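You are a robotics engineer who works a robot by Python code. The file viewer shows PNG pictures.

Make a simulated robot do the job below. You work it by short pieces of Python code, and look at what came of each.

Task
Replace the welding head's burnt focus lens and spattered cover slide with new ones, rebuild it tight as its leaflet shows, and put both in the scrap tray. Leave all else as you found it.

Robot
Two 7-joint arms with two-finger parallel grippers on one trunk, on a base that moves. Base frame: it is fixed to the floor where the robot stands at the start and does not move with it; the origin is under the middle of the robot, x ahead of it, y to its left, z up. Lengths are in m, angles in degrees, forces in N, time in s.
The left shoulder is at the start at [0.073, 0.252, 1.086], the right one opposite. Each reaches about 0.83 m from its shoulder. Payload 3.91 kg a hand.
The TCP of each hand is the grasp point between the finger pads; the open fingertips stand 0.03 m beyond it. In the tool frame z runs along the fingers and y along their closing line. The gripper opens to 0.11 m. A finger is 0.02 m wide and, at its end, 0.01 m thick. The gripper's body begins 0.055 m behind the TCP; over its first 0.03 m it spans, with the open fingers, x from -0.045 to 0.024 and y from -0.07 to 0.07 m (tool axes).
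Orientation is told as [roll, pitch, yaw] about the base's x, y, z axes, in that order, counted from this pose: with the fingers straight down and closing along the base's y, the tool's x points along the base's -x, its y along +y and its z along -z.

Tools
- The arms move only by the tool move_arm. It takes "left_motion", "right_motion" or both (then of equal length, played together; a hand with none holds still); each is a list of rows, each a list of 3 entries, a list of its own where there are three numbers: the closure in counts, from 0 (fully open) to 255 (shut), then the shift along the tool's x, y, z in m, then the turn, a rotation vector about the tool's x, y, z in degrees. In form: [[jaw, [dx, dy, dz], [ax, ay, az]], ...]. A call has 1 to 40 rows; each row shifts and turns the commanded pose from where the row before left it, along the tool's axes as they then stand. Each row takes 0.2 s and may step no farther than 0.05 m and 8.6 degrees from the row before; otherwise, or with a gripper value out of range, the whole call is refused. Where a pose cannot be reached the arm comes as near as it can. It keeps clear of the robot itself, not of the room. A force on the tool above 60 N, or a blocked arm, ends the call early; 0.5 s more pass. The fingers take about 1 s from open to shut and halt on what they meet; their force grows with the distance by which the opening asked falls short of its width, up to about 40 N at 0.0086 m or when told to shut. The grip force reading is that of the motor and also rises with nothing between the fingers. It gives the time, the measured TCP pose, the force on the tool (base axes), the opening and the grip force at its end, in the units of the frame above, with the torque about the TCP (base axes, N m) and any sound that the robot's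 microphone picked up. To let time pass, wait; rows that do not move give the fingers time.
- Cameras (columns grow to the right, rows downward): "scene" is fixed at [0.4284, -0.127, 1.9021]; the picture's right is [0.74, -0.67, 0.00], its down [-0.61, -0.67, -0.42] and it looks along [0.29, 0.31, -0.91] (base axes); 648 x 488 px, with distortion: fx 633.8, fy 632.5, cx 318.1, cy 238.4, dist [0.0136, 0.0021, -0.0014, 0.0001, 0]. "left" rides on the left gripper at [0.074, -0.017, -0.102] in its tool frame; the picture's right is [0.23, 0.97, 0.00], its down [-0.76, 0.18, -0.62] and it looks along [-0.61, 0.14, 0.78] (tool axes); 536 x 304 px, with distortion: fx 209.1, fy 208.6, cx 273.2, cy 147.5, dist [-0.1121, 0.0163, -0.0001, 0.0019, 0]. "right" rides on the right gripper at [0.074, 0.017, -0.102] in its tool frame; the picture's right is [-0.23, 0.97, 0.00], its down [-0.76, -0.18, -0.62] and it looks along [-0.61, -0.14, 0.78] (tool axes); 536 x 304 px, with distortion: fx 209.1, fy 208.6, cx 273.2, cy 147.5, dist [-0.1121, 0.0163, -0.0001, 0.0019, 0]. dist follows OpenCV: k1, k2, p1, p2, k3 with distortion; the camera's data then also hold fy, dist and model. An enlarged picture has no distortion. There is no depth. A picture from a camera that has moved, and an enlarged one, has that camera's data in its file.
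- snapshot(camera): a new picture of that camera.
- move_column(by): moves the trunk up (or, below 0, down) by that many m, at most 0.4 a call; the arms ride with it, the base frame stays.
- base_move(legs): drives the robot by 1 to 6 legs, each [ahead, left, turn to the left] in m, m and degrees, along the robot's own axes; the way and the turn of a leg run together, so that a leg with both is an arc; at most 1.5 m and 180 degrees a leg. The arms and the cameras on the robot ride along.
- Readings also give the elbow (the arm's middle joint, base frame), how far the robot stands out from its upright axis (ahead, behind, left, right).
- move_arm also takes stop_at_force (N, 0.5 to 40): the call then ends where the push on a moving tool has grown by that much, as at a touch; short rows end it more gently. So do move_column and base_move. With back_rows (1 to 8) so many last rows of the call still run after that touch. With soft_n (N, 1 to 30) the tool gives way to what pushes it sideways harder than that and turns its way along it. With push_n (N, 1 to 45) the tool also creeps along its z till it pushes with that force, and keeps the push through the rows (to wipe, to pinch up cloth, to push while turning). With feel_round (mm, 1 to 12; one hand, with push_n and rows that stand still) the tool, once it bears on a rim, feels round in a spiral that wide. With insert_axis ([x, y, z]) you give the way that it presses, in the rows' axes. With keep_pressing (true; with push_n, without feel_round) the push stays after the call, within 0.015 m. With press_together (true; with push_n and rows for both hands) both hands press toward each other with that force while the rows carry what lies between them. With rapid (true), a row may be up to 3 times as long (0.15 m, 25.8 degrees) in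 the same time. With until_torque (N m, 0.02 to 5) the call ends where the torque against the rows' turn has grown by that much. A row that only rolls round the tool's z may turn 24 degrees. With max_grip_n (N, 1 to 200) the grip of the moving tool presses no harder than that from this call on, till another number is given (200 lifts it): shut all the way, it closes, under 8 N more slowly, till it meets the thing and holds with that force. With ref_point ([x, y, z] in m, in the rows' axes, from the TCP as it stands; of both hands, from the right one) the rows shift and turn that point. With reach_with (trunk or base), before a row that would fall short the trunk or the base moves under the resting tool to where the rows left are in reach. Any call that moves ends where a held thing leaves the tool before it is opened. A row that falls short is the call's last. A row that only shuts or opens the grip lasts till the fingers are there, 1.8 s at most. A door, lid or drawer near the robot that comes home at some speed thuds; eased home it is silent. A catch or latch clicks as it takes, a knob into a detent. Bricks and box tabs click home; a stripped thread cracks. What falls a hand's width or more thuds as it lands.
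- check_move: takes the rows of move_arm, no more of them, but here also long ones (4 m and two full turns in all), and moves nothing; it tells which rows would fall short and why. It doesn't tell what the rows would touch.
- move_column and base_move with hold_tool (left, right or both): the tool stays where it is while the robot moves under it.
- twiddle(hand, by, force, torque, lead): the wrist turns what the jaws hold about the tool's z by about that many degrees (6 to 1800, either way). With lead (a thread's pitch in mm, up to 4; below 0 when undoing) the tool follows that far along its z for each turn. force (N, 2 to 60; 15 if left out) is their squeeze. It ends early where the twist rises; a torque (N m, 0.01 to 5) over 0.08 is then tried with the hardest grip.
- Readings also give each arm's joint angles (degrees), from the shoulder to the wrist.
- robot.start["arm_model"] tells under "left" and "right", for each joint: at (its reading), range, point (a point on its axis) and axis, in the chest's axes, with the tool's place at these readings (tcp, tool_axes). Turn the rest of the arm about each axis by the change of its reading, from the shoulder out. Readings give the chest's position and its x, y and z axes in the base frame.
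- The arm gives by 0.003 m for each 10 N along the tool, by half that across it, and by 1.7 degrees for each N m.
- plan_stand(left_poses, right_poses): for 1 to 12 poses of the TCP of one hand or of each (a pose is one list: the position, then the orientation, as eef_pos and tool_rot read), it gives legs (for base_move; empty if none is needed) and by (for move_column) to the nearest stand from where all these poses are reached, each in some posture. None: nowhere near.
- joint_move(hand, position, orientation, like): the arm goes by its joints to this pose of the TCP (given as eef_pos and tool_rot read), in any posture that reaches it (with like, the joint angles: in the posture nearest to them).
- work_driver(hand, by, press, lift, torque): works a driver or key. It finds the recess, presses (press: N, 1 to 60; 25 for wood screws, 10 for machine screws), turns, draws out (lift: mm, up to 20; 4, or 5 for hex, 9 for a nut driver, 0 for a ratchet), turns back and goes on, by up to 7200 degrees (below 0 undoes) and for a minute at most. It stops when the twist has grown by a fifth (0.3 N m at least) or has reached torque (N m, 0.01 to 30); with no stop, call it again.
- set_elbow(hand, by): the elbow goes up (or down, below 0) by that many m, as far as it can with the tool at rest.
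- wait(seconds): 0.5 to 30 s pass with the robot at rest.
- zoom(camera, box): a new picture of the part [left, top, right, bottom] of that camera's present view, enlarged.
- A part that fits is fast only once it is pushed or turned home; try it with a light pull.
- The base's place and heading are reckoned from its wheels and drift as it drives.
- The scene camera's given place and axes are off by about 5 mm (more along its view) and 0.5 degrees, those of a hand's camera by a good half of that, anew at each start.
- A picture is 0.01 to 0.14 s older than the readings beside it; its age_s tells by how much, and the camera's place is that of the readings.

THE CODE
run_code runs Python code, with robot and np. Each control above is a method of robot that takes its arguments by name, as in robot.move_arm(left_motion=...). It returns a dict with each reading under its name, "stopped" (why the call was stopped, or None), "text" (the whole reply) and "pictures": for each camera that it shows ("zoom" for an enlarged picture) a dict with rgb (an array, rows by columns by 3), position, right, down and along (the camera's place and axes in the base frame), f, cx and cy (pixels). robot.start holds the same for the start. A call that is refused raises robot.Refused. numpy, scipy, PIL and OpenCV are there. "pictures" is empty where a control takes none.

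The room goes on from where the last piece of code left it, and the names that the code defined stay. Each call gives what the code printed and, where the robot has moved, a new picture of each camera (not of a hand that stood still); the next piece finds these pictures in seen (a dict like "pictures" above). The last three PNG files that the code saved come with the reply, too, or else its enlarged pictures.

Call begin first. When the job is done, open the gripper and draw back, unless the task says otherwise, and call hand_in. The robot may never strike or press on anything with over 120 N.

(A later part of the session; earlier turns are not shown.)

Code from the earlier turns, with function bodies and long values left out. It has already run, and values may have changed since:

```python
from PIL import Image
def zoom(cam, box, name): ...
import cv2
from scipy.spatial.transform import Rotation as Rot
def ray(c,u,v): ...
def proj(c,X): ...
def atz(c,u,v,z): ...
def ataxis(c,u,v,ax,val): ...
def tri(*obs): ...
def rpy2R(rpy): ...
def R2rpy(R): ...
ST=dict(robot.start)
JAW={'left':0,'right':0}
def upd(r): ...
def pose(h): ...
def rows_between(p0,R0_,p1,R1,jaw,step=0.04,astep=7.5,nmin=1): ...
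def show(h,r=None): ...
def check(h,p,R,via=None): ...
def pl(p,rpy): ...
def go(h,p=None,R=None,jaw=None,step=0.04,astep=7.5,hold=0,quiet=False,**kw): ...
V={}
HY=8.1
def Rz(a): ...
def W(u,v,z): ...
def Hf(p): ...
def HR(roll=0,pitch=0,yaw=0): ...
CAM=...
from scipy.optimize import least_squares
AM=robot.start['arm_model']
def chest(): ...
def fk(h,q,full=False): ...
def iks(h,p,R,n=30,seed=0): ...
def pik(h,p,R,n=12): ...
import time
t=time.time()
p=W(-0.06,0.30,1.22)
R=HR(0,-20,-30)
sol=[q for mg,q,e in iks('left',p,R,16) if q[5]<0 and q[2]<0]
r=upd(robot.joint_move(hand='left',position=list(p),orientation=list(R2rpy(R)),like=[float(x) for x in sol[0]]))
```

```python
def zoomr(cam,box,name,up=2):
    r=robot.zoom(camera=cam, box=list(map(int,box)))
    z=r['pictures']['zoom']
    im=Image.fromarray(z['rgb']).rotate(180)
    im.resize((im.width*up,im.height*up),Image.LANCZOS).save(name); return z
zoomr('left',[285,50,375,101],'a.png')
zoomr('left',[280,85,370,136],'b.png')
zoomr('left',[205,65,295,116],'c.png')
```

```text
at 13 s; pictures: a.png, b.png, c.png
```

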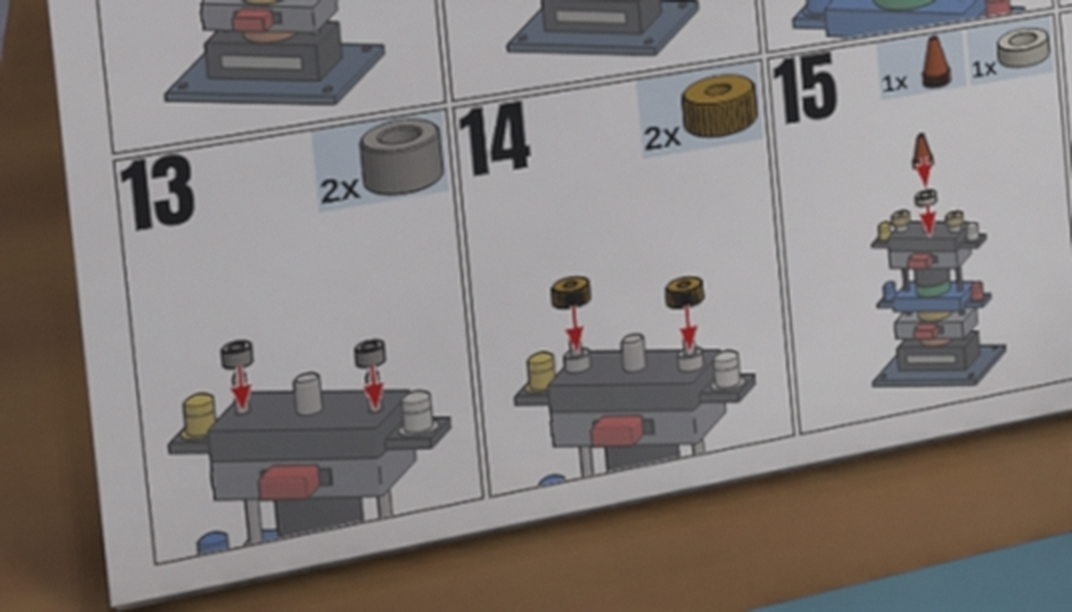

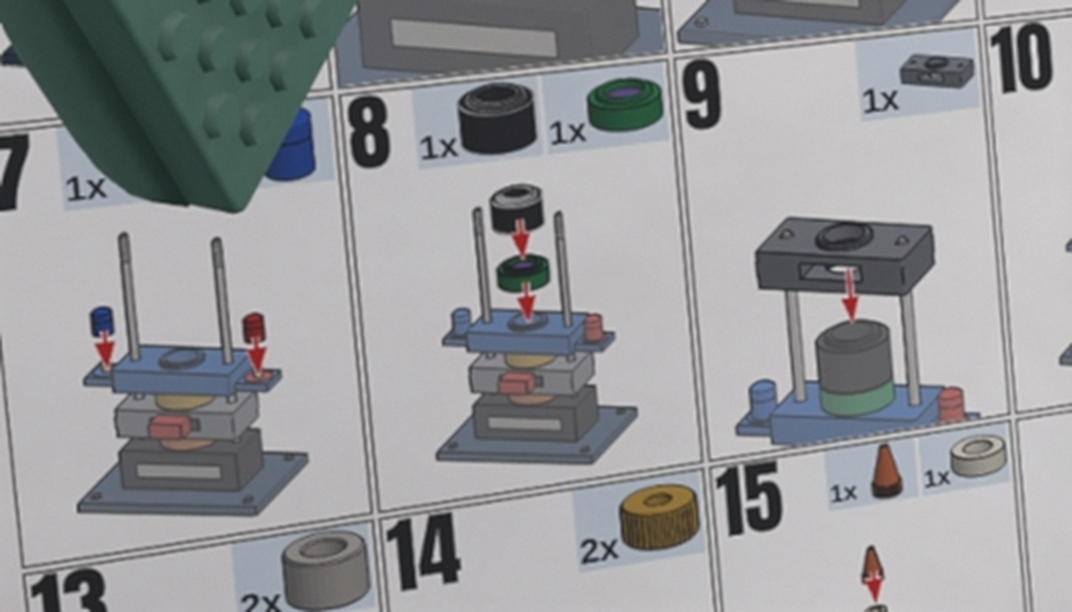

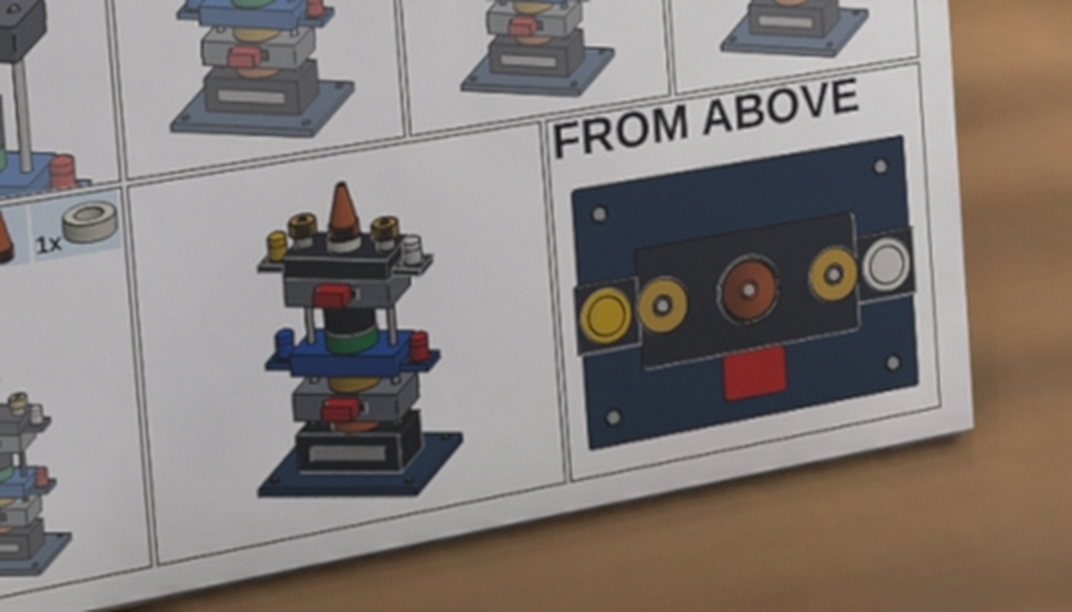

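```python
p=W(-0.09,0.19,1.08); R=HR(0,-42,-72)
print(check('left',p,R))
pik('left',p,R,6)
```

```text
every row is in reach
  mg 3 [ -2. 130.  11. 141. -34.  16. 129.] elbow(H) [-0.2905  0.5041  1.3999]
  mg 3 [ 98.  77. -75. 141. -81.  53. 169.] elbow(H) [-0.2931  0.5711  1.1944]
  mg 0 [ 57.  66. -28. 141. -86.  71. 172.] elbow(H) [-0.2838  0.5522  1.1065]
at 13 s; pictures: scene
```

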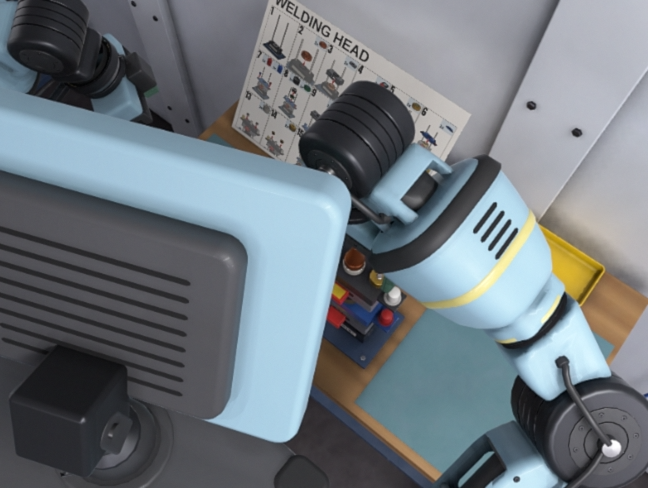

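```python
go('left',W(-0.08,0.19,1.08),HR(0,-40,-72))
print(ST['left_elbow'])
```

```text
left t 15.0 pos [0.5935, 0.2736, 1.0801] rot [-0.2, -39.7, -63.8] F [1.0, 0.2, -0.5] T [0.04, -0.03, -0.02] open 0.11 grip 0.1 J [98.3, 74.7, -71.4, 139.5, 99.8, -57.9, -9.1] stop None
[0.3448, 0.6155, 1.1866]
at 15 s; pictures: scene, left
```

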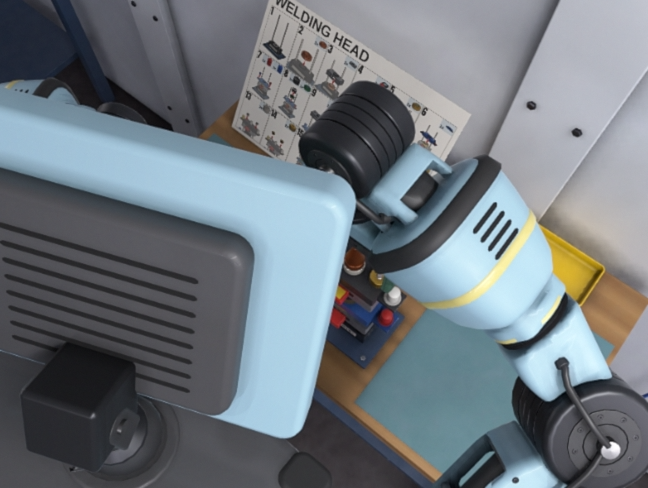

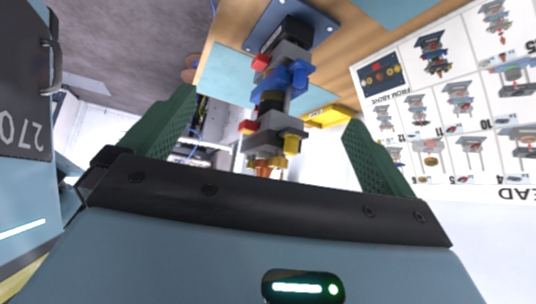

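```python
def curcam(h):
    r=robot.snapshot(camera=h); return r['pictures'][h]
def zat(h,X,half,c=None):
    """zoom on world point X, with about +-half metres visible vertically"""
    c=c or curcam(h)
    uv=proj(c,X); d=np.linalg.norm(np.array(X)-c['position'])
    Hh,Ww=c['rgb'].shape[:2]
    hh=max(half/d*c['f'],Hh/12); hw=hh*Ww/Hh
    hh=min(hh,Hh/2);hw=min(hw,Ww/2)
    cx=np.clip(uv[0],hw,Ww-hw);cy=np.clip(uv[1],hh,Hh-hh)
    box=[int(round(x)) for x in (cx-hw,cy-hh,cx+hw,cy+hh)]
    return robot.zoom(camera=h,box=box)['pictures']['zoom']
def warp(c,O,ex,ey,xr,yr,s):
    xs=np.arange(xr[0],xr[1],1/s); ys=np.arange(yr[1],yr[0],-1/s)
    X,Y=np.meshgrid(xs,ys)
    Pw=np.array(O)+X[...,None]*np.array(ex)+Y[...,None]*np.array(ey)
    M=np.array([c['right'],c['down'],c['along']],float)
    Q=(Pw-np.array(c['position']))@M.T
    x=Q[...,0]/Q[...,2];y=Q[...,1]/Q[...,2]
    if 'dist' in c:
        k1,k2,p1,p2,k3=c['dist'];r2=x*x+y*y;g=1+k1*r2+k2*r2*r2
        x,y=x*g+2*p1*x*y+p2*(r2+2*x*x),y*g+p1*(r2+2*y*y)+2*p2*x*y
    mu=(c['f']*x+c['cx']).astype(np.float32);mv=(c.get('fy',c['f'])*y+c['cy']).astype(np.float32)
    im=cv2.remap(c['rgb'],mu,mv,cv2.INTER_CUBIC)
    ok=(mu>=0)&(mv>=0)&(mu<=c['rgb'].shape[1]-1)&(mv<=c['rgb'].shape[0]-1)&(Q[...,2]>0)
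    return im,ok
def grid(im,xr,yr,s,step=0.01,flipx=False,gamma=0.8,lines=True):
    im=(255*(im/255.)**gamma).astype(np.uint8).copy(); ov=im.copy()
    Hh,Ww=im.shape[:2]
    for k in range(int(np.ceil(xr[0]/step)),int(np.floor(xr[1]/step))+1):
        x=int(round((k*step-xr[0])*s))
        if lines: cv2.line(ov,(x,0),(x,Hh),(0,255,255),1)
        cv2.line(im,(x,0),(x,8),(255,0,255),1);cv2.line(ov,(x,0),(x,8),(255,0,255),1)
    for k in range(int(np.ceil(yr[0]/step)),int(np.floor(yr[1]/step))+1):
        y=int(round((yr[1]-k*step)*s))
        if lines: cv2.line(ov,(0,y),(Ww,y),(0,255,255),1)
    im=cv2.addWeighted(im,0.75,ov,0.25,0)
    for k in range(int(np.ceil(xr[0]/step)),int(np.floor(xr[1]/step))+1):
        x=int(round((k*step-xr[0])*s)); cv2.putText(im,'%d'%round((-1 if flipx else 1)*k*step*1000),(x+2,20),0,0.4,(255,0,255),1,cv2.LINE_AA)
    for k in range(int(np.ceil(yr[0]/step)),int(np.floor(yr[1]/step))+1):
        y=int(round((yr[1]-k*step)*s)); cv2.putText(im,'%d'%round(k*step*1000),(2,y-2),0,0.4,(255,0,255),1,cv2.LINE_AA)
    return im
def mosaic(cs,O,ex,ey,xr,yr,s):
    out=None
    for c in cs:
        im,ok=warp(c,O,ex,ey,xr,yr,s)
        if out is None: out=np.zeros_like(im)
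        out[ok]=im[ok]
    return out
def side(h,u,v,z0,z1,hw,name,s=None,cs=None,lines=True):
    """vertical plane through head-frame (u,v), facing the camera"""
    c=curcam(h) if cs is None else cs[0]
    O=W(u,v,0); d=O-c['position']; d[2]=0; d/=np.linalg.norm(d); ex=np.array([d[1],-d[0],0])
    if cs is None:
        cs=[c]; n=int(np.ceil((z1-z0)/0.055))
        cs.append(zat(h,W(u,v,(z0+z1)/2),max(hw*0.8,(z1-z0)/2),c))
        for i in range(n): cs.append(zat(h,W(u,v,z0+(i+.5)*(z1-z0)/n),max(0.036,hw*0.62),c))
    s=s or 800/max(z1-z0,2*hw*0.8)
    im=mosaic(cs,O,ex,[0,0,1],(-hw,hw),(z0,z1),s)
    Image.fromarray(grid(im,(-hw,hw),(z0,z1),s,lines=lines)).save(name)
    print(name,'cam(H)',Hf(c['position']),'ex(H)',Rz(HY).T@ex,'px/mm',s/1000)
    return cs
V['side_hi']=side('left',0,0,0.95,1.13,0.07,'a.png')
V['side_lo']=side('left',0,0,0.82,1.0,0.07,'b.png')
```

```text
a.png cam(H) [-0.1356  0.2981  1.1128] ex(H) [-0.9103 -0.414   0.    ] px/mm 4.444444444444446
b.png cam(H) [-0.1356  0.2981  1.1128] ex(H) [-0.9103 -0.414   0.    ] px/mm 4.444444444444444
at 15 s; pictures: a.png, b.png
```

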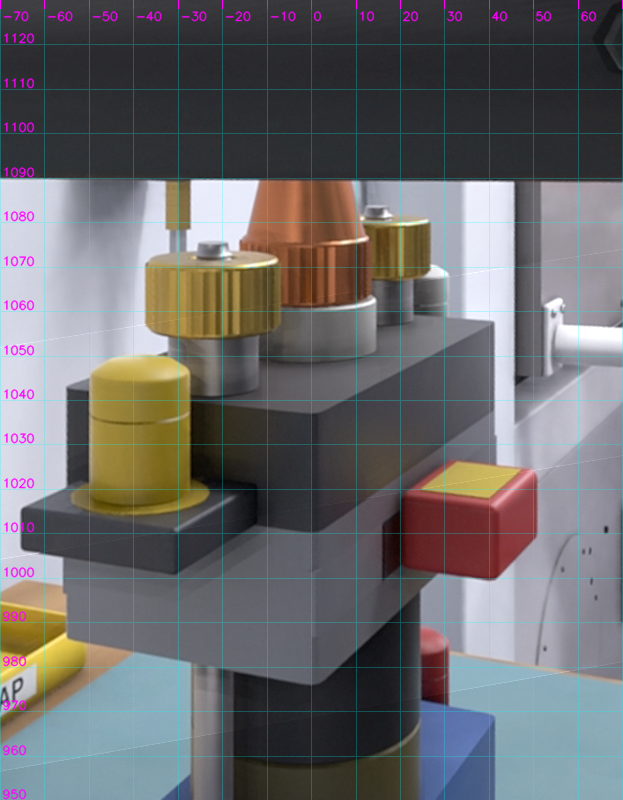

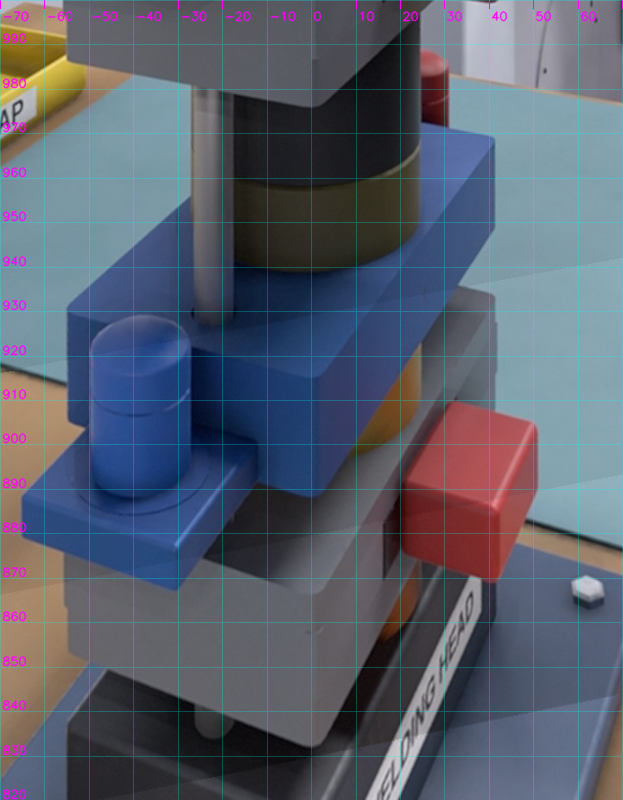

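```python
go('right',W(0,-0.0437,1.21),HR(0,0,0))
def jawfor(w): return int(np.clip(round(255*(1-w/0.11)),0,255))
def grip(h,jaw,n=1,quiet=False,**kw):
    JAW[h]=int(jaw)
    r=upd(robot.move_arm(**{h+'_motion':[[int(jaw),[0,0,0],[0,0,0]]]*n},**kw))
    if not quiet: show(h,r)
    return r
F={}
for w in (0.11,0.07,0.03):
    grip('right',jawfor(w),3)
    c=curcam('right'); F[w]=dict(c=c,open=ST['right_opening'],pose=pose('right'))
    Image.fromarray(c['rgb']).resize((1072,608),Image.LANCZOS).save('f%d.png'%(w*1000))
```

```text
right t 16.2 pos [0.7069, 0.0521, 1.209] rot [0.0, 0.1, 8.4] F [0.3, -0.4, -0.1] T [0.03, 0.0, 0.04] open 0.1098 grip 0.0 J [136.6, 19.4, -87.4, 93.2, -64.5, 99.4, -103.5] stop None
right t 16.9 pos [0.7071, 0.0521, 1.2092] rot [0.0, 0.1, 8.4] F [0.6, 1.5, -0.2] T [-0.04, 0.05, 0.01] open 0.1098 grip 0.0 J [136.7, 19.4, -87.4, 93.2, -64.5, 99.4, -103.4] stop None
right t 18.1 pos [0.707, 0.0521, 1.2092] rot [0.0, 0.1, 8.0] F [-0.4, -0.1, -0.6] T [0.03, 0.01, 0.0] open 0.07 grip 0.1 J [136.7, 19.4, -87.4, 93.2, -64.5, 99.4, -103.1] stop None
right t 19.3 pos [0.707, 0.0521, 1.2092] rot [0.0, 0.1, 8.0] F [-0.6, -0.3, 0.4] T [-0.04, -0.01, 0.0] open 0.03 grip 0.1 J [136.7, 19.4, -87.4, 93.2, -64.5, 99.4, -103.1] stop None
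at 19 s; pictures: scene, right, f110.png, f70.png, f30.png
```

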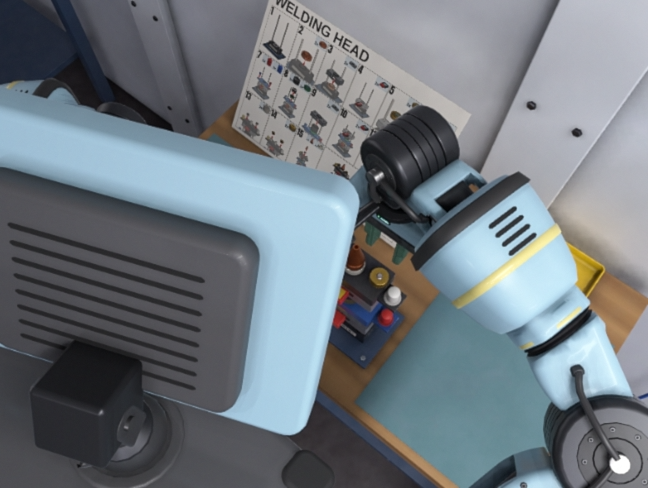

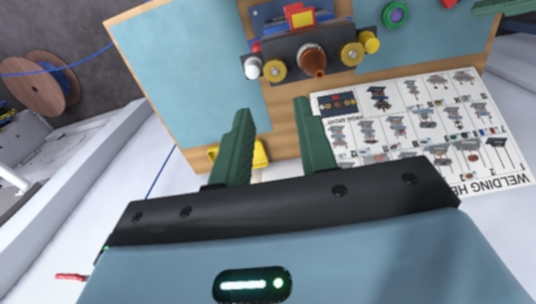

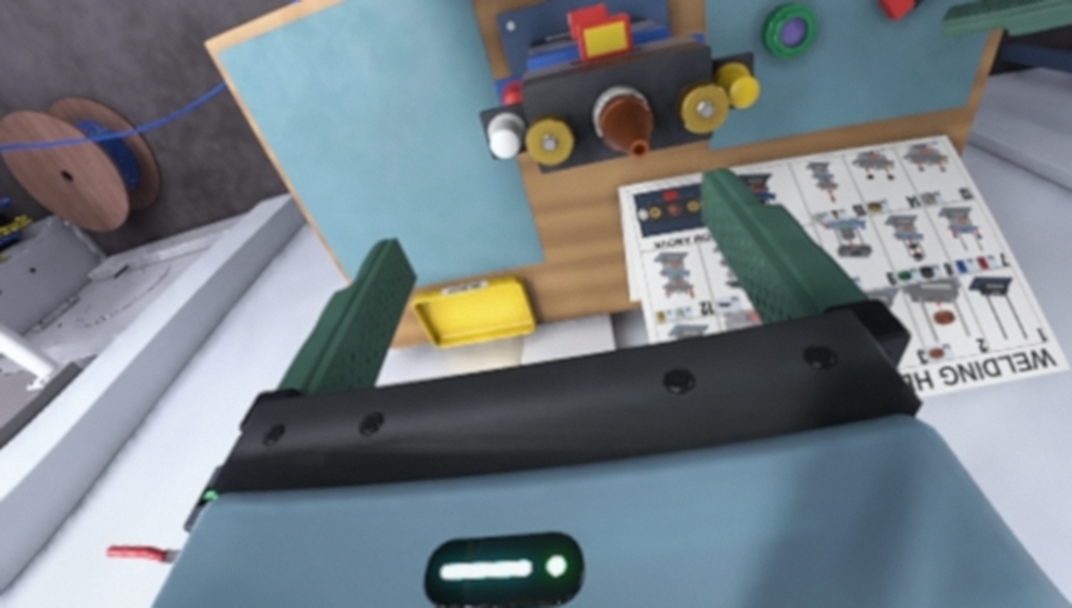

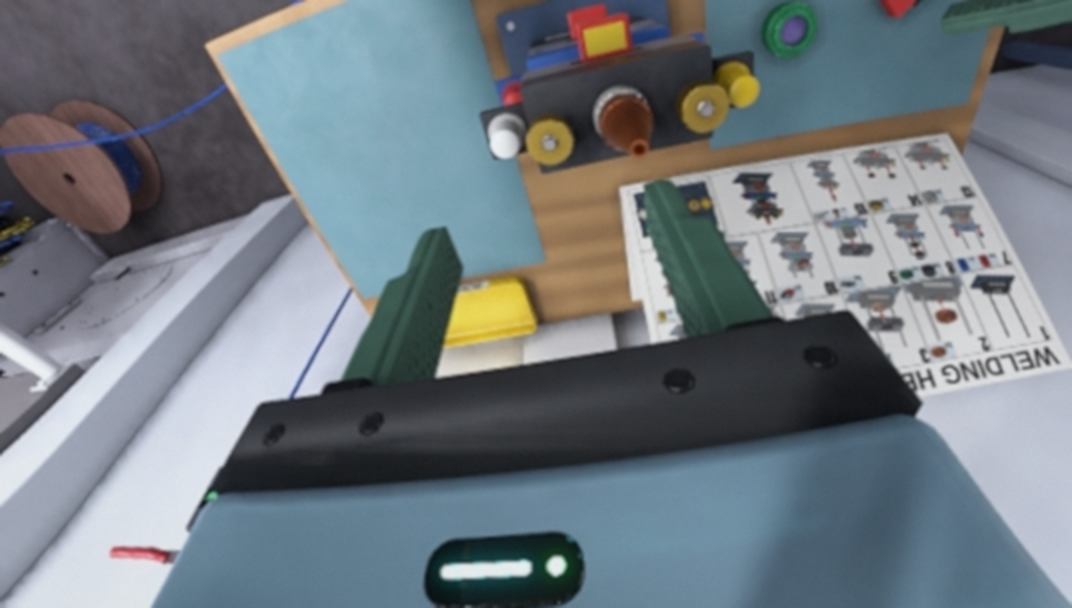

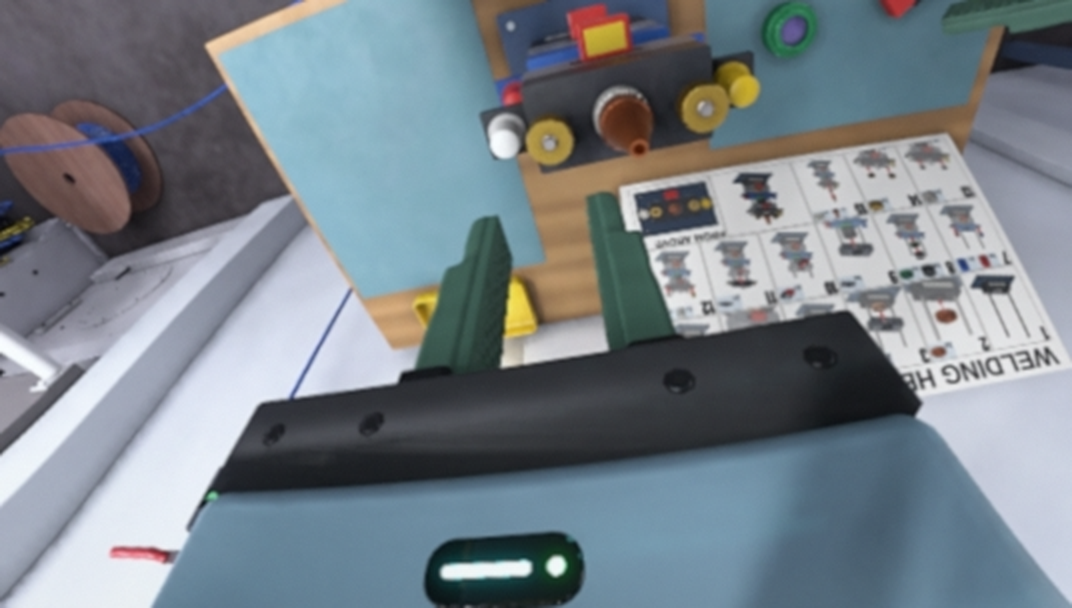

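```python
grip('right',0,quiet=True)
FE={'rodR':W(0,-0.0437,1.0808),'rodL':W(0,0.0437,1.0808),'noz':W(0,0,1.1165)}
CAL={'right':[],'left':[]}
def calshot(h):
    c=curcam(h); d={'pose':pose(h),'c':c,'z':{}}
    for k,X in FE.items():
        uv=proj(c,X)
        if 15<uv[0]<520 and 12<uv[1]<175: d['z'][k]=zat(h,X,0.001,c)
    CAL[h].append(d); print(len(CAL[h]),Hf(pose(h)[0]),R2rpy(pose(h)[1]),list(d['z']),pose(h)[1].T@(c['position']-pose(h)[0]))
calshot('right')
for u,v,z,pit,yw in [(0,0,1.17,0,0),(-0.01,0,1.17,0,40),(0,0,1.17,0,-45),(0,0.01,1.18,0,-90),(0,0,1.23,0,-90),(0,0,1.18,0,-135),(0,0,1.18,0,-180)]:
    go('right',W(u,v,z),HR(0,pit,yw),quiet=True,hold=2); calshot('right')
show('right')
```

```text
1 [-0.0008 -0.0445  1.2092] [0.  0.1 8. ] ['rodR', 'rodL', 'noz'] [ 0.0738  0.0168 -0.1028]
2 [-0.001   0.001   1.1705] [0.  0.1 8. ] ['rodR', 'rodL', 'noz'] [ 0.0724  0.0164 -0.1007]
3 [-0.0094 -0.0001  1.1706] [-0.1 -0.2 48.4] ['rodR', 'rodL', 'noz'] [ 0.0737  0.0153 -0.1016]
4 [ 0.0005 -0.0005  1.1688] [  0.2  -0.3 -36.8] ['rodR', 'rodL', 'noz'] [ 0.0709  0.0176 -0.1026]
5 [0.0011 0.0099 1.1807] [ -0.2   0.  -82.4] ['rodR', 'rodL', 'noz'] [ 0.072   0.0175 -0.1029]
6 [-0.001  -0.0015  1.2312] [ -0.1   0.1 -81.8] ['rodR', 'rodL', 'noz'] [ 0.0746  0.0199 -0.1006]
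7 [-0.0007 -0.      1.1787] [   0.2   -0.3 -126.9] ['rodR', 'rodL', 'noz'] [ 0.0734  0.0181 -0.102 ]
8 [0.0014 0.0021 1.181 ] [   0.1    0.1 -171.7] ['rodR', 'rodL', 'noz'] [ 0.0754  0.0191 -0.1007]
right t 32.7 pos [0.7026, 0.0986, 1.181] rot [0.1, 0.1, -171.7] F [-0.1, 0.2, 0.1] T [0.01, -0.01, 0.0] open 0.1096 grip 0.1 J [152.8, 8.6, -114.0, 90.1, -46.8, 78.2, 67.6] stop None
at 33 s; pictures: scene, right, 103_zoom.png, 104_zoom.png, 105_zoom.png
```

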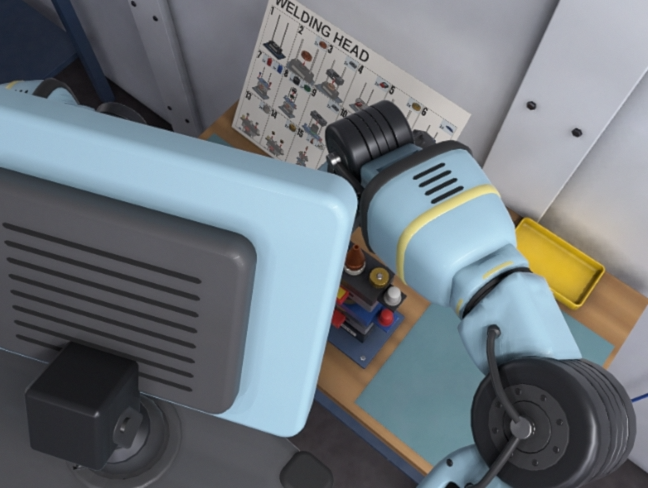

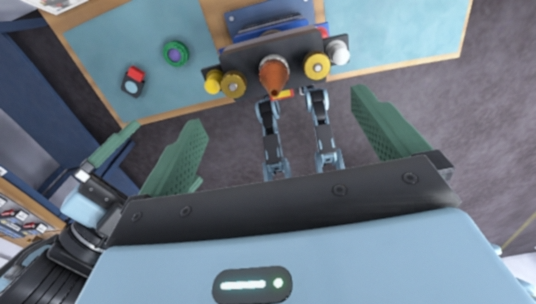

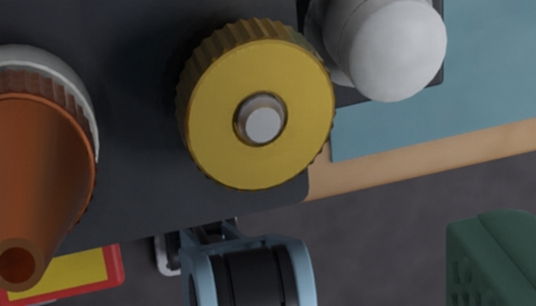

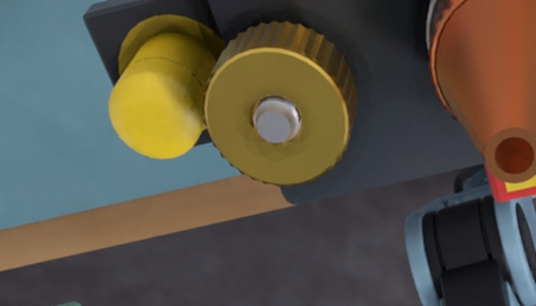

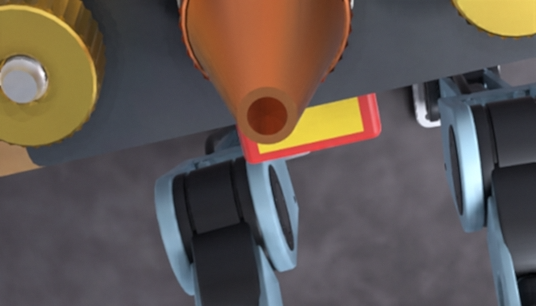

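```python
from scipy.ndimage import gaussian_filter, map_coordinates
EU,EV=Rz(HY)[:,0],Rz(HY)[:,1]
def fitcirc(c,X,r,search=0.004,s=10000,dr=0.0004,arc=None):
    hw=r+search+0.002
    im,ok=warp(c,X,-EV,EU,(-hw,hw),(-hw,hw),s)   # picture right = -v, up = +u
    g=gaussian_filter(im.astype(float),(1.0,1.0,0))
    gy,gx=np.gradient(g,axis=(0,1))
    th=np.linspace(0,2*np.pi,90,endpoint=False) if arc is None else np.radians(np.linspace(arc[0],arc[1],60))
    cs,sn=np.cos(th),np.sin(th)
    n=hw*s
    def score(cx,cy,rr):
        xs=cx[...,None]+rr*cs; ys=cy[...,None]+rr*sn; t=0
        for k in range(3):
            a=map_coordinates(gx[...,k],[ys,xs],order=1)*cs+map_coordinates(gy[...,k],[ys,xs],order=1)*sn
            t=t+a*a
        return (np.sqrt(t)**0.6).mean(-1)
    best=(-1,)
    gr=np.arange(-search*s,search*s+1,1.5); CX,CY=np.meshgrid(n+gr,n+gr)
    for rr in np.linspace(r-dr,r+dr,5)*s:
        sc=score(CX,CY,rr); i=np.unravel_index(sc.argmax(),sc.shape)
        if sc[i]>best[0]: best=(sc[i],CX[i],CY[i],rr)
    gr=np.arange(-2,2.1,0.25); CX,CY=np.meshgrid(best[1]+gr,best[2]+gr)
    for rr in best[3]+np.arange(-1.5,1.6,0.5):
        sc=score(CX,CY,rr); i=np.unravel_index(sc.argmax(),sc.shape)
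        if sc[i]>best[0]: best=(sc[i],CX[i],CY[i],rr)
    _,cx,cy,rr=best
    Xf=np.array(X)-EV*(cx/s-hw)+EU*(hw-cy/s)
    o=im.copy()
    for t in th[::3]: cv2.circle(o,(int(round(cx+rr*np.cos(t))),int(round(cy+rr*np.sin(t)))),1,(255,0,255),-1)
    cv2.drawMarker(o,(int(round(cx)),int(round(cy))),(255,0,255),0,8)
    return Xf,rr/s,o
def sheet(ims,name,n=4,sz=260):
    ims=[cv2.resize(i,(sz,sz),interpolation=cv2.INTER_AREA) for i in ims]
    while len(ims)%n: ims.append(np.zeros_like(ims[0]))
    Image.fromarray(np.vstack([np.hstack(ims[i:i+n]) for i in range(0,len(ims),n)])).save(name)
FT={'rodR':(W(0,-0.0437,1.0775),0.0128),'rodL':(W(0,0.0437,1.0775),0.0128),'noz':(W(0,0,1.1165),0.0025)}
def fitall(h):
    ims=[]
    for d in CAL[h]:
        d['fit']={}
        out=[]
        for k,z in d['z'].items():
            X,r,o=fitcirc(z,*FT[k],search=0.005); d['fit'][k]=X; ims.append(o); out+= [k,np.round(Hf(X)[:2]*1000,1),round(r*1000,1)]
        print(*out)
    sheet(ims,'a.png',6,190)
fitall('right')
```

```text
rodR [  1.7 -43.6] 12.8 rodL [ 1.6 43.5] 12.8 noz [ 1.5 -0.3] 2.9
rodR [  2.2 -42.5] 12.7 rodL [ 1.8 43.9] 12.8 noz [1.6 0.7] 2.9
rodR [  1.8 -44. ] 12.8 rodL [ 1.4 42.7] 12.8 noz [ 1.4 -0.8] 2.9
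rodR [  4.3 -44.3] 12.3 rodL [ 3.8 42.7] 12.8 noz [ 3.8 -0.5] 2.9
rodR [  3.1 -44. ] 12.4 rodL [ 3.1 43.4] 12.6 noz [ 3.1 -0.2] 2.9
rodR [  4.5 -42. ] 12.4 rodL [ 4.3 45.3] 12.7 noz [4.4 1.7] 2.9
rodR [  3.2 -44.3] 12.3 rodL [ 2.8 42.7] 12.7 noz [ 3.2 -0.7] 2.9
rodR [  5.2 -44.2] 13.0 rodL [ 5.2 41.9] 12.6 noz [-2.8  1.6] 2.2
at 33 s; pictures: a.png
```

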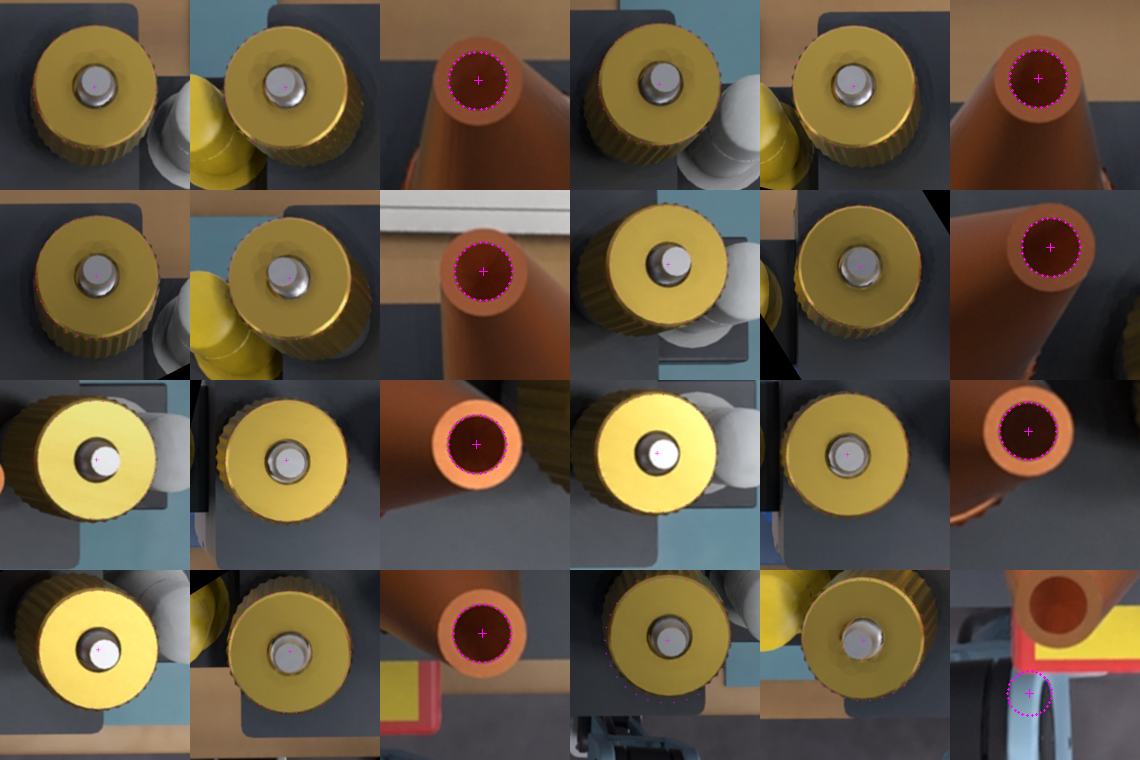

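```python
FT={'rodR':(W(0.004,-0.0437,1.0775),0.0126),'rodL':(W(0.004,0.0437,1.0775),0.0126),'noz':(W(0.004,0,1.1165),0.003)}
def fitall(h,search=0.0035):
    ims=[]
    for d in CAL[h]:
        d['fit']={}
        out=[]
        for k,z in d['z'].items():
            X,r,o=fitcirc(z,*FT[k],search=search,dr=0.0002); d['fit'][k]=X; ims.append(o); out+= [k,np.round(Hf(X)[:2]*1000,1),round(r*1000,1)]
        print(*out)
    return ims
ims=fitall('right')
def camM(c): return np.array([c['right'],c['down'],c['along']],float).T
def bundle(h,mode,prior=True):
    D=CAL[h]
    M0=np.mean([d['pose'][1].T@camM(d['c']) for d in D],0); M0=Rot.from_matrix(M0).as_matrix()
    p0=CAM[h]['p']
    def base(d):
        if mode=='cam': return d['c']['position'],camM(d['c'])
        p,R=d['pose']
        if mode=='tcp': return p+R@p0,R@M0
        if mode=='avg':
            return (p+R@p0+d['c']['position'])/2, Rot.from_matrix((R@M0+camM(d['c']))/2).as_matrix()
    keys=list(FT)
    def f(x):
        res=[]
        for d in D:
            o,M=base(d); o=o+M@x[:3]; M=M@Rot.from_rotvec(x[3:6]).as_matrix()
            for k,X in d['fit'].items():
                dd=camM(d['c']).T@(X-d['c']['position']); dd=M@dd; dd/=np.linalg.norm(dd)
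                Y=x[6+3*keys.index(k):9+3*keys.index(k)]-o
                res+=list((Y-dd*(dd@Y))*1000)
        return np.r_[res,x[:3]/0.003*0.7,x[3:6]/np.radians(0.3)*0.7]
    s=least_squares(f,np.r_[np.zeros(6),np.concatenate([FT[k][0] for k in keys])],x_scale=1e-3)
    print(mode,'rms',np.sqrt(np.mean(s.fun[:-6]**2)*1.5).round(2),'dp(tool)',M0@s.x[:3]*1000,'drot',np.degrees(M0@s.x[3:6]),[Hf(s.x[6+3*i:9+3*i]) for i in range(3)])
    return s.x,M0
for m in('cam','tcp','avg'): bundle('right',m)
for d in CAL['right']:
    print(Rot.from_matrix(d['pose'][1].T@camM(d['c'])).as_euler('xyz',degrees=True))
```

```text
rodR [  1.7 -43.6] 12.8 rodL [ 1.6 43.5] 12.8 noz [ 1.5 -0.3] 2.9
rodR [  2.2 -42.5] 12.7 rodL [ 1.8 43.9] 12.8 noz [1.6 0.7] 2.8
rodR [  1.8 -44. ] 12.8 rodL [ 1.4 42.7] 12.8 noz [ 1.4 -0.8] 2.9
rodR [  4.3 -44.3] 12.3 rodL [ 3.8 42.7] 12.8 noz [ 3.8 -0.5] 2.9
rodR [  3.1 -44. ] 12.4 rodL [ 3.1 43.4] 12.6 noz [ 3.1 -0.2] 2.9
rodR [  4.5 -42. ] 12.4 rodL [ 4.3 45.3] 12.7 noz [4.4 1.7] 2.8
rodR [  3.2 -44.3] 12.3 rodL [ 2.8 42.7] 12.7 noz [ 3.2 -0.7] 2.9
rodR [  6.3 -44.5] 12.6 rodL [ 5.5 42.1] 12.8 noz [ 6.  -1.3] 2.9
cam rms 0.76 dp(tool) [-0.3329 -0.5054 -0.9245] drot [ 0.0542 -0.417   0.0566] [array([ 0.0033, -0.0438,  1.0812]), array([0.0031, 0.0423, 1.081 ]), array([ 0.0032, -0.0007,  1.1186])]
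tcp rms 0.41 dp(tool) [-0.1467 -0.1002 -0.3285] drot [-0.1518  0.1344  0.2661] [array([ 0.0021, -0.0439,  1.0734]), array([0.0021, 0.0449, 1.0736]), array([0.002 , 0.0005, 1.1131])]
avg rms 0.46 dp(tool) [-0.1924 -0.2823 -0.5582] drot [-0.0456 -0.1451  0.1624] [array([ 0.0027, -0.0439,  1.0772]), array([0.0026, 0.0436, 1.0772]), array([ 0.0026, -0.0001,  1.1157])]
[-38.7442   0.0412 103.1766]
[-38.7317   0.0251 102.9442]
[-38.4607   0.0935 103.0341]
[-38.6399  -0.1222 103.2587]
[-38.5516  -0.0434 103.2553]
[-38.624   -0.1259 103.147 ]
[-38.6516  -0.101  102.9864]
[-38.5481  -0.0627 103.1141]
at 33 s; pictures: none, as the robot has not moved
```

```python
Mr=Rot.from_matrix(np.mean([d['pose'][1].T@camM(d['c']) for d in CAL['right']],0)).as_matrix()
mir=np.diag([1,-1,1.])
EXT={'right':[np.array([0.0737,0.0172,-0.102]),Mr],'left':[np.array([0.0737,-0.0172,-0.102]),mir@Mr@np.diag([-1,1,1.])]}
print(EXT['left'][1].T)
def setcam(c,o,M):
    d=dict(c); d['position']=o; d['right'],d['down'],d['along']=M[:,0],M[:,1],M[:,2]; return d
def toolcam(h,c): return setcam(c,*EXT[h])
CMD={h:list(pose(h)) for h in('left','right')}
RES={'left':[],'right':[]}
def est(h):
    """commanded pose plus the mean of the recent residuals"""
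    p,R=CMD[h]
    if RES[h]:
        m=np.mean(RES[h][-8:],0); return p+m[:3],Rot.from_rotvec(m[3:],degrees=True).as_matrix()@R
    return p,R
def sync(h): CMD[h]=list(pose(h)); RES[h]=[np.zeros(6)]
def resid(h):
    p,R=pose(h); return np.r_[p-CMD[h][0],Rot.from_matrix(R@CMD[h][1].T).as_rotvec(degrees=True)]
def show(h,r=None):
    r=r or ST
    p,R=pose(h); e=R2rpy(R); e[2]-=HY; Fh=Rz(HY).T@np.array(r[h+'_force']); Th=Rz(HY).T@np.array(r[h+'_ft_torque'])
    print(h[0].upper(),'t',r.get('time'),'H',np.round(Hf(p)*1000,1),'est',np.round(Hf(est(h)[0])*1000,1),'rot',np.round(e,1),'F',np.round(Fh,1),'T',np.round(Th,2),'op',r[h+'_opening'],'g',r[h+'_grip_force'],'stop',r.get('stopped'))
    for l in r.get('text','').split('\n'):
        if any(w in l.lower() for w in('sound','heard','microphone','click','thud','short')): print('   !',l)
def play(h,rows,quiet=False,track=True,**kw):
    r=None
    for i in range(0,len(rows),40):
        r=upd(robot.move_arm(**{h+'_motion':rows[i:i+40]},**kw))
        for j,d,a in rows[i:i+40]:
            CMD[h][0]=CMD[h][0]+CMD[h][1]@np.array(d,float); CMD[h][1]=CMD[h][1]@Rot.from_rotvec(a,degrees=True).as_matrix(); JAW[h]=j
        if r['stopped']: sync(h); break
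    else:
        e=resid(h)
        if np.linalg.norm(e[:3])>0.005 or np.linalg.norm(e[3:])>2: print('big residual',e); sync(h)
        elif track: RES[h].append(e)
    if not quiet: show(h,r)
    return r
def go(h,p=None,R=None,jaw=None,step=0.04,astep=7.5,hold=0,quiet=False,**kw):
    p0,Rr=est(h)
    p=p0 if p is None else np.array(p,float); R=Rr if R is None else R
    if jaw is not None: JAW[h]=int(jaw)
    rows=rows_between(p0,Rr,p,R,JAW[h],step,astep)+[[JAW[h],[0,0,0],[0,0,0]]]*hold
    return play(h,rows,quiet,**kw)
def by(h,du=0,dv=0,dz=0,**kw): return go(h,est(h)[0]+Rz(HY)@np.array([du,dv,dz]),**kw)
def grip(h,jaw,n=1,quiet=False,**kw): return play(h,[[int(jaw),[0,0,0],[0,0,0]]]*n,quiet,track=False,**kw)
sync('left');sync('right')
for u,v,z,yw in [(0,0,1.19,-135),(0,0,1.18,-90),(0,0.02,1.19,-90),(0,0.0,1.18,-90),(0,-0.02,1.19,-90),(0,0,1.18,-90)]:
    go('right',W(u,v,z),HR(0,0,yw)); print(RES['right'][-1]*[1000,1000,1000,1,1,1])
FZ={}
for w in (0.11,0.02):
    grip('right',jawfor(w),1)
    c=toolcam('right',curcam('right')); o=ST['right_opening']
    FZ[w]=[o]+[toolcam('right',zat('right',[0.005,s*(o/2+0.004),0.018],0.001,c)) for s in(-1,1)]
Image.fromarray(np.vstack([np.hstack([FZ[w][1]['rgb'],FZ[w][2]['rgb']]) for w in FZ])).save('a.png')
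```

```text
[[ 0.2269  0.9739 -0.0006]
 [-0.761   0.1769 -0.6241]
 [-0.6077  0.1421  0.7813]]
R t 34.4 H [   0.4   -1.3 1188.3] est [   0.2   -0.6 1189.1] rot [  -0.2    0.2 -135.1] F [-0.7 -0.2 -0.6] T [ 0.05 -0.02  0.01] op 0.1096 g 0.0 stop None
[ 0.6    -1.2    -1.7     0.2801  0.0396 -0.0997]
R t 36.3 H [  -0.5    0.4 1178.4] est [  -0.2    0.1 1179.5] rot [  0.    0.3 -89.7] F [-0.4  0.2  0.5] T [ 0.01 -0.    0.03] op 0.1096 g 0.1 stop None
[-0.2027 -0.2774 -2.4485  0.4369  0.0633  0.2502]
R t 37.0 H [  -0.6   19.2 1189. ] est [  -0.1   19.8 1189.7] rot [  0.1   0.2 -89.8] F [-0.1  1.   0.8] T [-0.01  0.    0.  ] op 0.1096 g 0.0 stop None
[-0.3605 -1.439  -2.2989  0.4511 -0.0358  0.2502]
R t 37.7 H [  -0.2   -1.1 1178.9] est [  -0.1   -0.3 1179.9] rot [  0.1   0.2 -89.8] F [ 0.1 -0.4  0.3] T [ 0.02  0.02 -0.01] op 0.1096 g 0.1 stop None
[ 0.0407 -1.7749 -2.8128  0.5041 -0.0533  0.3002]
R t 38.4 H [   0.4  -19.6 1190.9] est [   0.   -19.9 1190.2] rot [  0.2  -0.3 -90. ] F [0.8 0.3 0.6] T [-0.04  0.02  0.01] op 0.1096 g 0.1 stop None
[ 0.4457 -0.4904 -1.066   0.0653 -0.2372  0.1414]
R t 39.1 H [   1.9   -0.4 1179.7] est [   0.3   -0.1 1179.9] rot [  0.1  -0.2 -90.1] F [0.  0.3 0.2] T [0.   0.02 0.01] op 0.1096 g 0.1 stop None
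[ 1.9457 -0.9185 -1.9235  0.1054 -0.1643  0.0409]
R t 39.6 H [   0.3   -1.2 1180.3] est [   0.3   -0.1 1179.9] rot [  0.1   0.  -90.1] F [ 0.4 -0.9 -0.5] T [-0.01  0.   -0.03] op 0.1096 g 0.0 stop None
R t 40.8 H [   0.5   -1.  1180.3] est [   0.3   -0.1 1179.9] rot [  0.1   0.  -90.1] F [ 0.4  0.7 -0.3] T [ 0.01  0.05 -0.01] op 0.0194 g 0.2 stop None
at 41 s; pictures: scene, right, a.png
```

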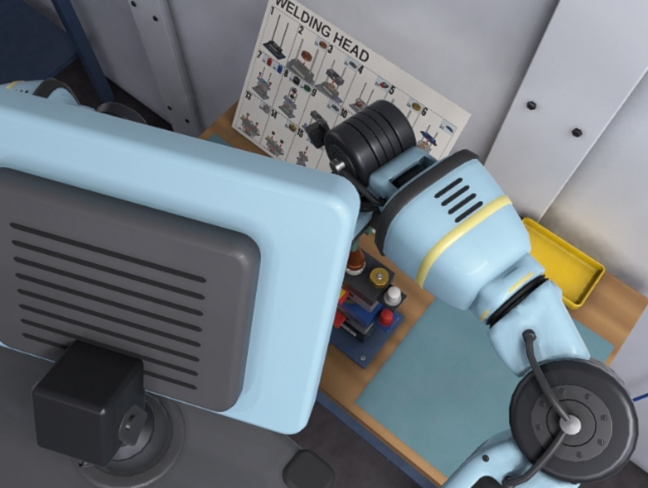

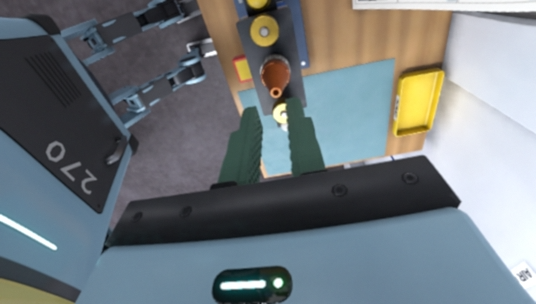

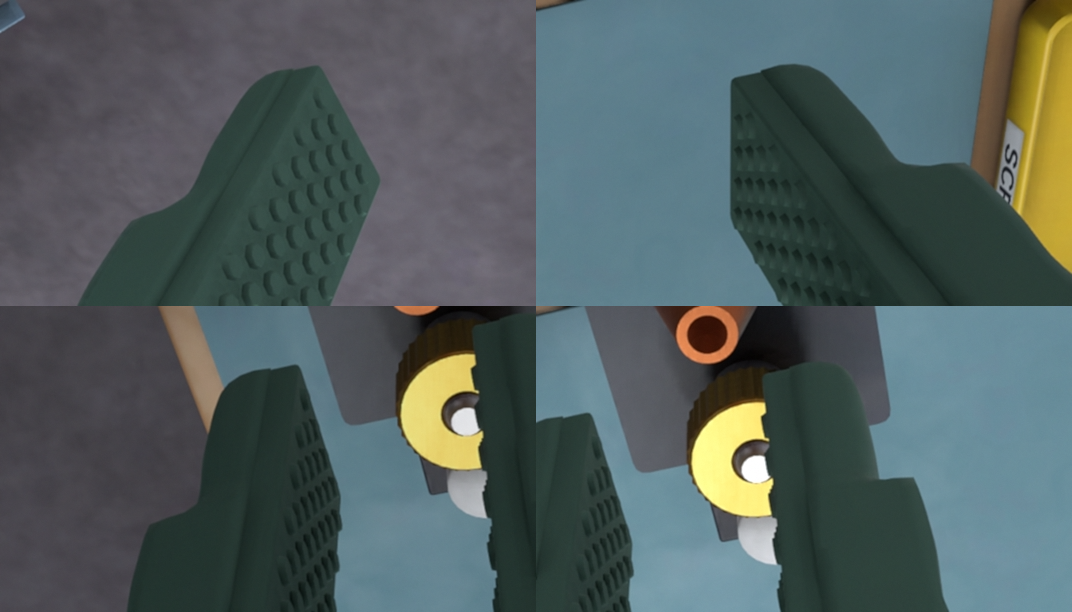

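```python
obs=[(0.11,1,-1,+1,(319,66)),(0.11,1,-1,-1,(380,180)),(0.11,2,1,1,(196,80)),(0.11,2,1,-1,(195,218)),(0.02,1,-1,1,(298,60)),(0.02,1,-1,-1,(341,191)),(0.02,2,1,1,(227,69))]
def f(x):
    r=[]
    for w,i,sy,sx,uv in obs:
        r+=list(proj(FZ[w][i],[x[0]+sx*x[3],x[1]+sy*(FZ[w][0]/2+x[4]),x[2]])-uv)
    return r
s=least_squares(f,[0,0,0.03,0.01,0],x_scale=1e-3); print(s.x*1000,np.round(s.fun,1))
im=mosaic([FZ[0.02][1],FZ[0.02][2]],[0.01,0,0],[0,1,0],[0,0,1],(-0.035,0.035),(-0.02,0.04),12000)
Image.fromarray(grid(im,(-0.035,0.035),(-0.02,0.04),12000,step=0.005)).save('a.png')
```

```text
[-0.3105  0.2508 31.856   9.5713  0.8666] [-0.  -1.  -0.3 -0.1 -0.1  0.3  0.4  1.2  0.8 -1.  -1.1 -0.7  0.3  1.2]
at 41 s; pictures: a.png
```

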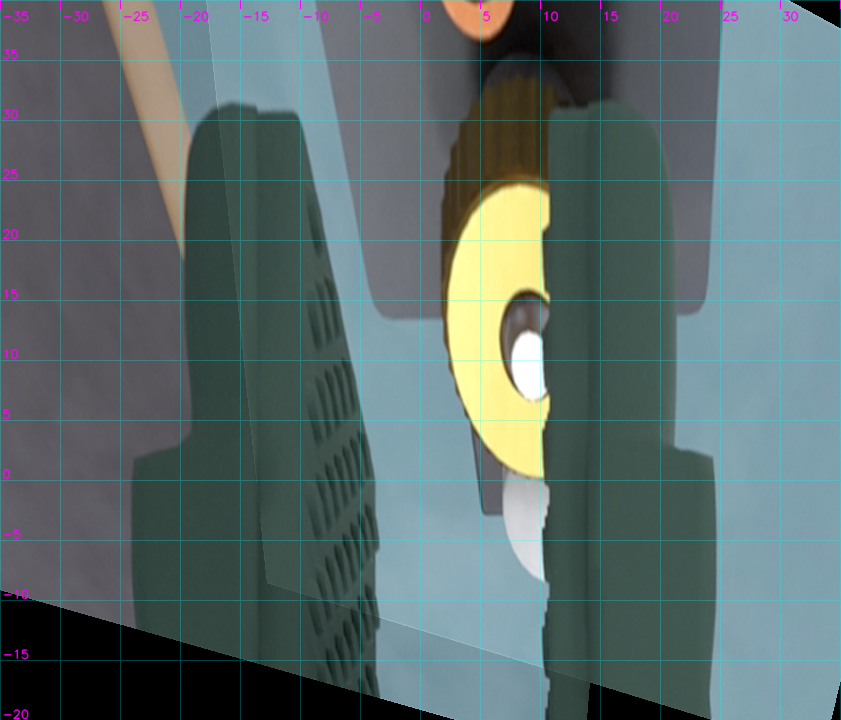

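```python
EXT['right'][0]=np.array([0.0740,0.01695,-0.103]); TIP=0.031
C=W(0.0024,0.0002,0)
for b in (-100,-300):
    try:
        r=upd(robot.twiddle(hand='right',by=b,force=15)); print(r['text'][:900]); sync('right'); show('right')
    except Exception as e: print('refused',e)
```

```text
time: 43.4
left_eef_pos: [0.5946, 0.273, 1.0811]
left_tool_rot: [-0.2, -39.7, -63.7]
left_force: [-0.5, 0.0, -0.6]
left_mean force: [-0.19, -0.13, 0.04]
left_ft_torque: [0.01, 0.01, 0.02]
left_opening: 0.11
left_grip_force: 0.0
left_joint angles: [99.3, 74.9, -69.4, 139.9, 101.0, -59.1, -8.4]
left_elbow: [0.3484, 0.6179, 1.181]
right_eef_pos: [0.7021, 0.0954, 1.1803]
right_tool_rot: [0.1, 0.0, -82.0]
right_force: [0.6, -0.8, 0.5]
right_mean force: [-0.13, 0.08, -0.05]
right_ft_torque: [0.0, -0.01, 0.0]
right_opening: 0.0001
right_grip_force: 17.0
right_joint angles: [141.7, 12.5, -97.6, 90.5, -60.0, 89.5, -13.7]
right_elbow: [0.6444, -0.2077, 1.3566]
trunk travel left (down, up): [-0.45, 0.064]
robot x, y, heading: [0.2683, 0.0404, 8.5]
stands out: [0.491, 0.28, 0.634, 0.357]
chest position: [0.3, 0.0419, 1.1988]
chest axes: [[0.9252, 0.1369, -0.3538], [-0.1464, 0.9892, 0.0], [0.35, 0.05
R t 43.4 H [  -1.9   -1.2 1180.3] est [  -1.9   -1.2 1180.3] rot [  0.1   0.  -90.1] F [ 0.5 -0.9  0.5] T [-0.   -0.01  0.  ] op 0.0001 g 17.0 stop the jaws are shut, and hold nothing
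time: 45.1
left_eef_pos: [0.5946, 0.273, 1.0811]
left_tool_rot: [-0.2, -39.7, -63.7]
left_force: [-0.9, 0.6, 0.0]
left_mean force: [-0.06, -0.03, 0.0]
left_ft_torque: [0.0, -0.01, 0.03]
left_opening: 0.11
left_grip_force: 0.0
left_joint angles: [99.3, 74.9, -69.4, 139.9, 101.0, -59.1, -8.4]
left_elbow: [0.3484, 0.6179, 1.181]
right_eef_pos: [0.7021, 0.0954, 1.1803]
right_tool_rot: [0.1, 0.0, -82.0]
right_force: [0.4, 0.3, -0.8]
right_mean force: [-0.05, -0.06, 0.16]
right_ft_torque: [-0.01, -0.02, 0.01]
right_opening: 0.0001
right_grip_force: 16.8
right_joint angles: [141.7, 12.5, -97.6, 90.5, -60.0, 89.5, -13.7]
right_elbow: [0.6444, -0.2077, 1.3566]
trunk travel left (down, up): [-0.45, 0.064]
robot x, y, heading: [0.2683, 0.0404, 8.5]
stands out: [0.491, 0.28, 0.634, 0.357]
chest position: [0.3, 0.0419, 1.1988]
chest axes: [[0.9252, 0.1369, -0.3538], [-0.1464, 0.9892, 0.0], [0.35, 0.0
R t 45.1 H [  -1.9   -1.2 1180.3] est [  -1.9   -1.2 1180.3] rot [  0.1   0.  -90.1] F [ 0.4  0.2 -0.8] T [-0.01 -0.02  0.01] op 0.0001 g 16.8 stop the jaws are shut, and hold nothing
at 45 s; pictures: scene, right
```

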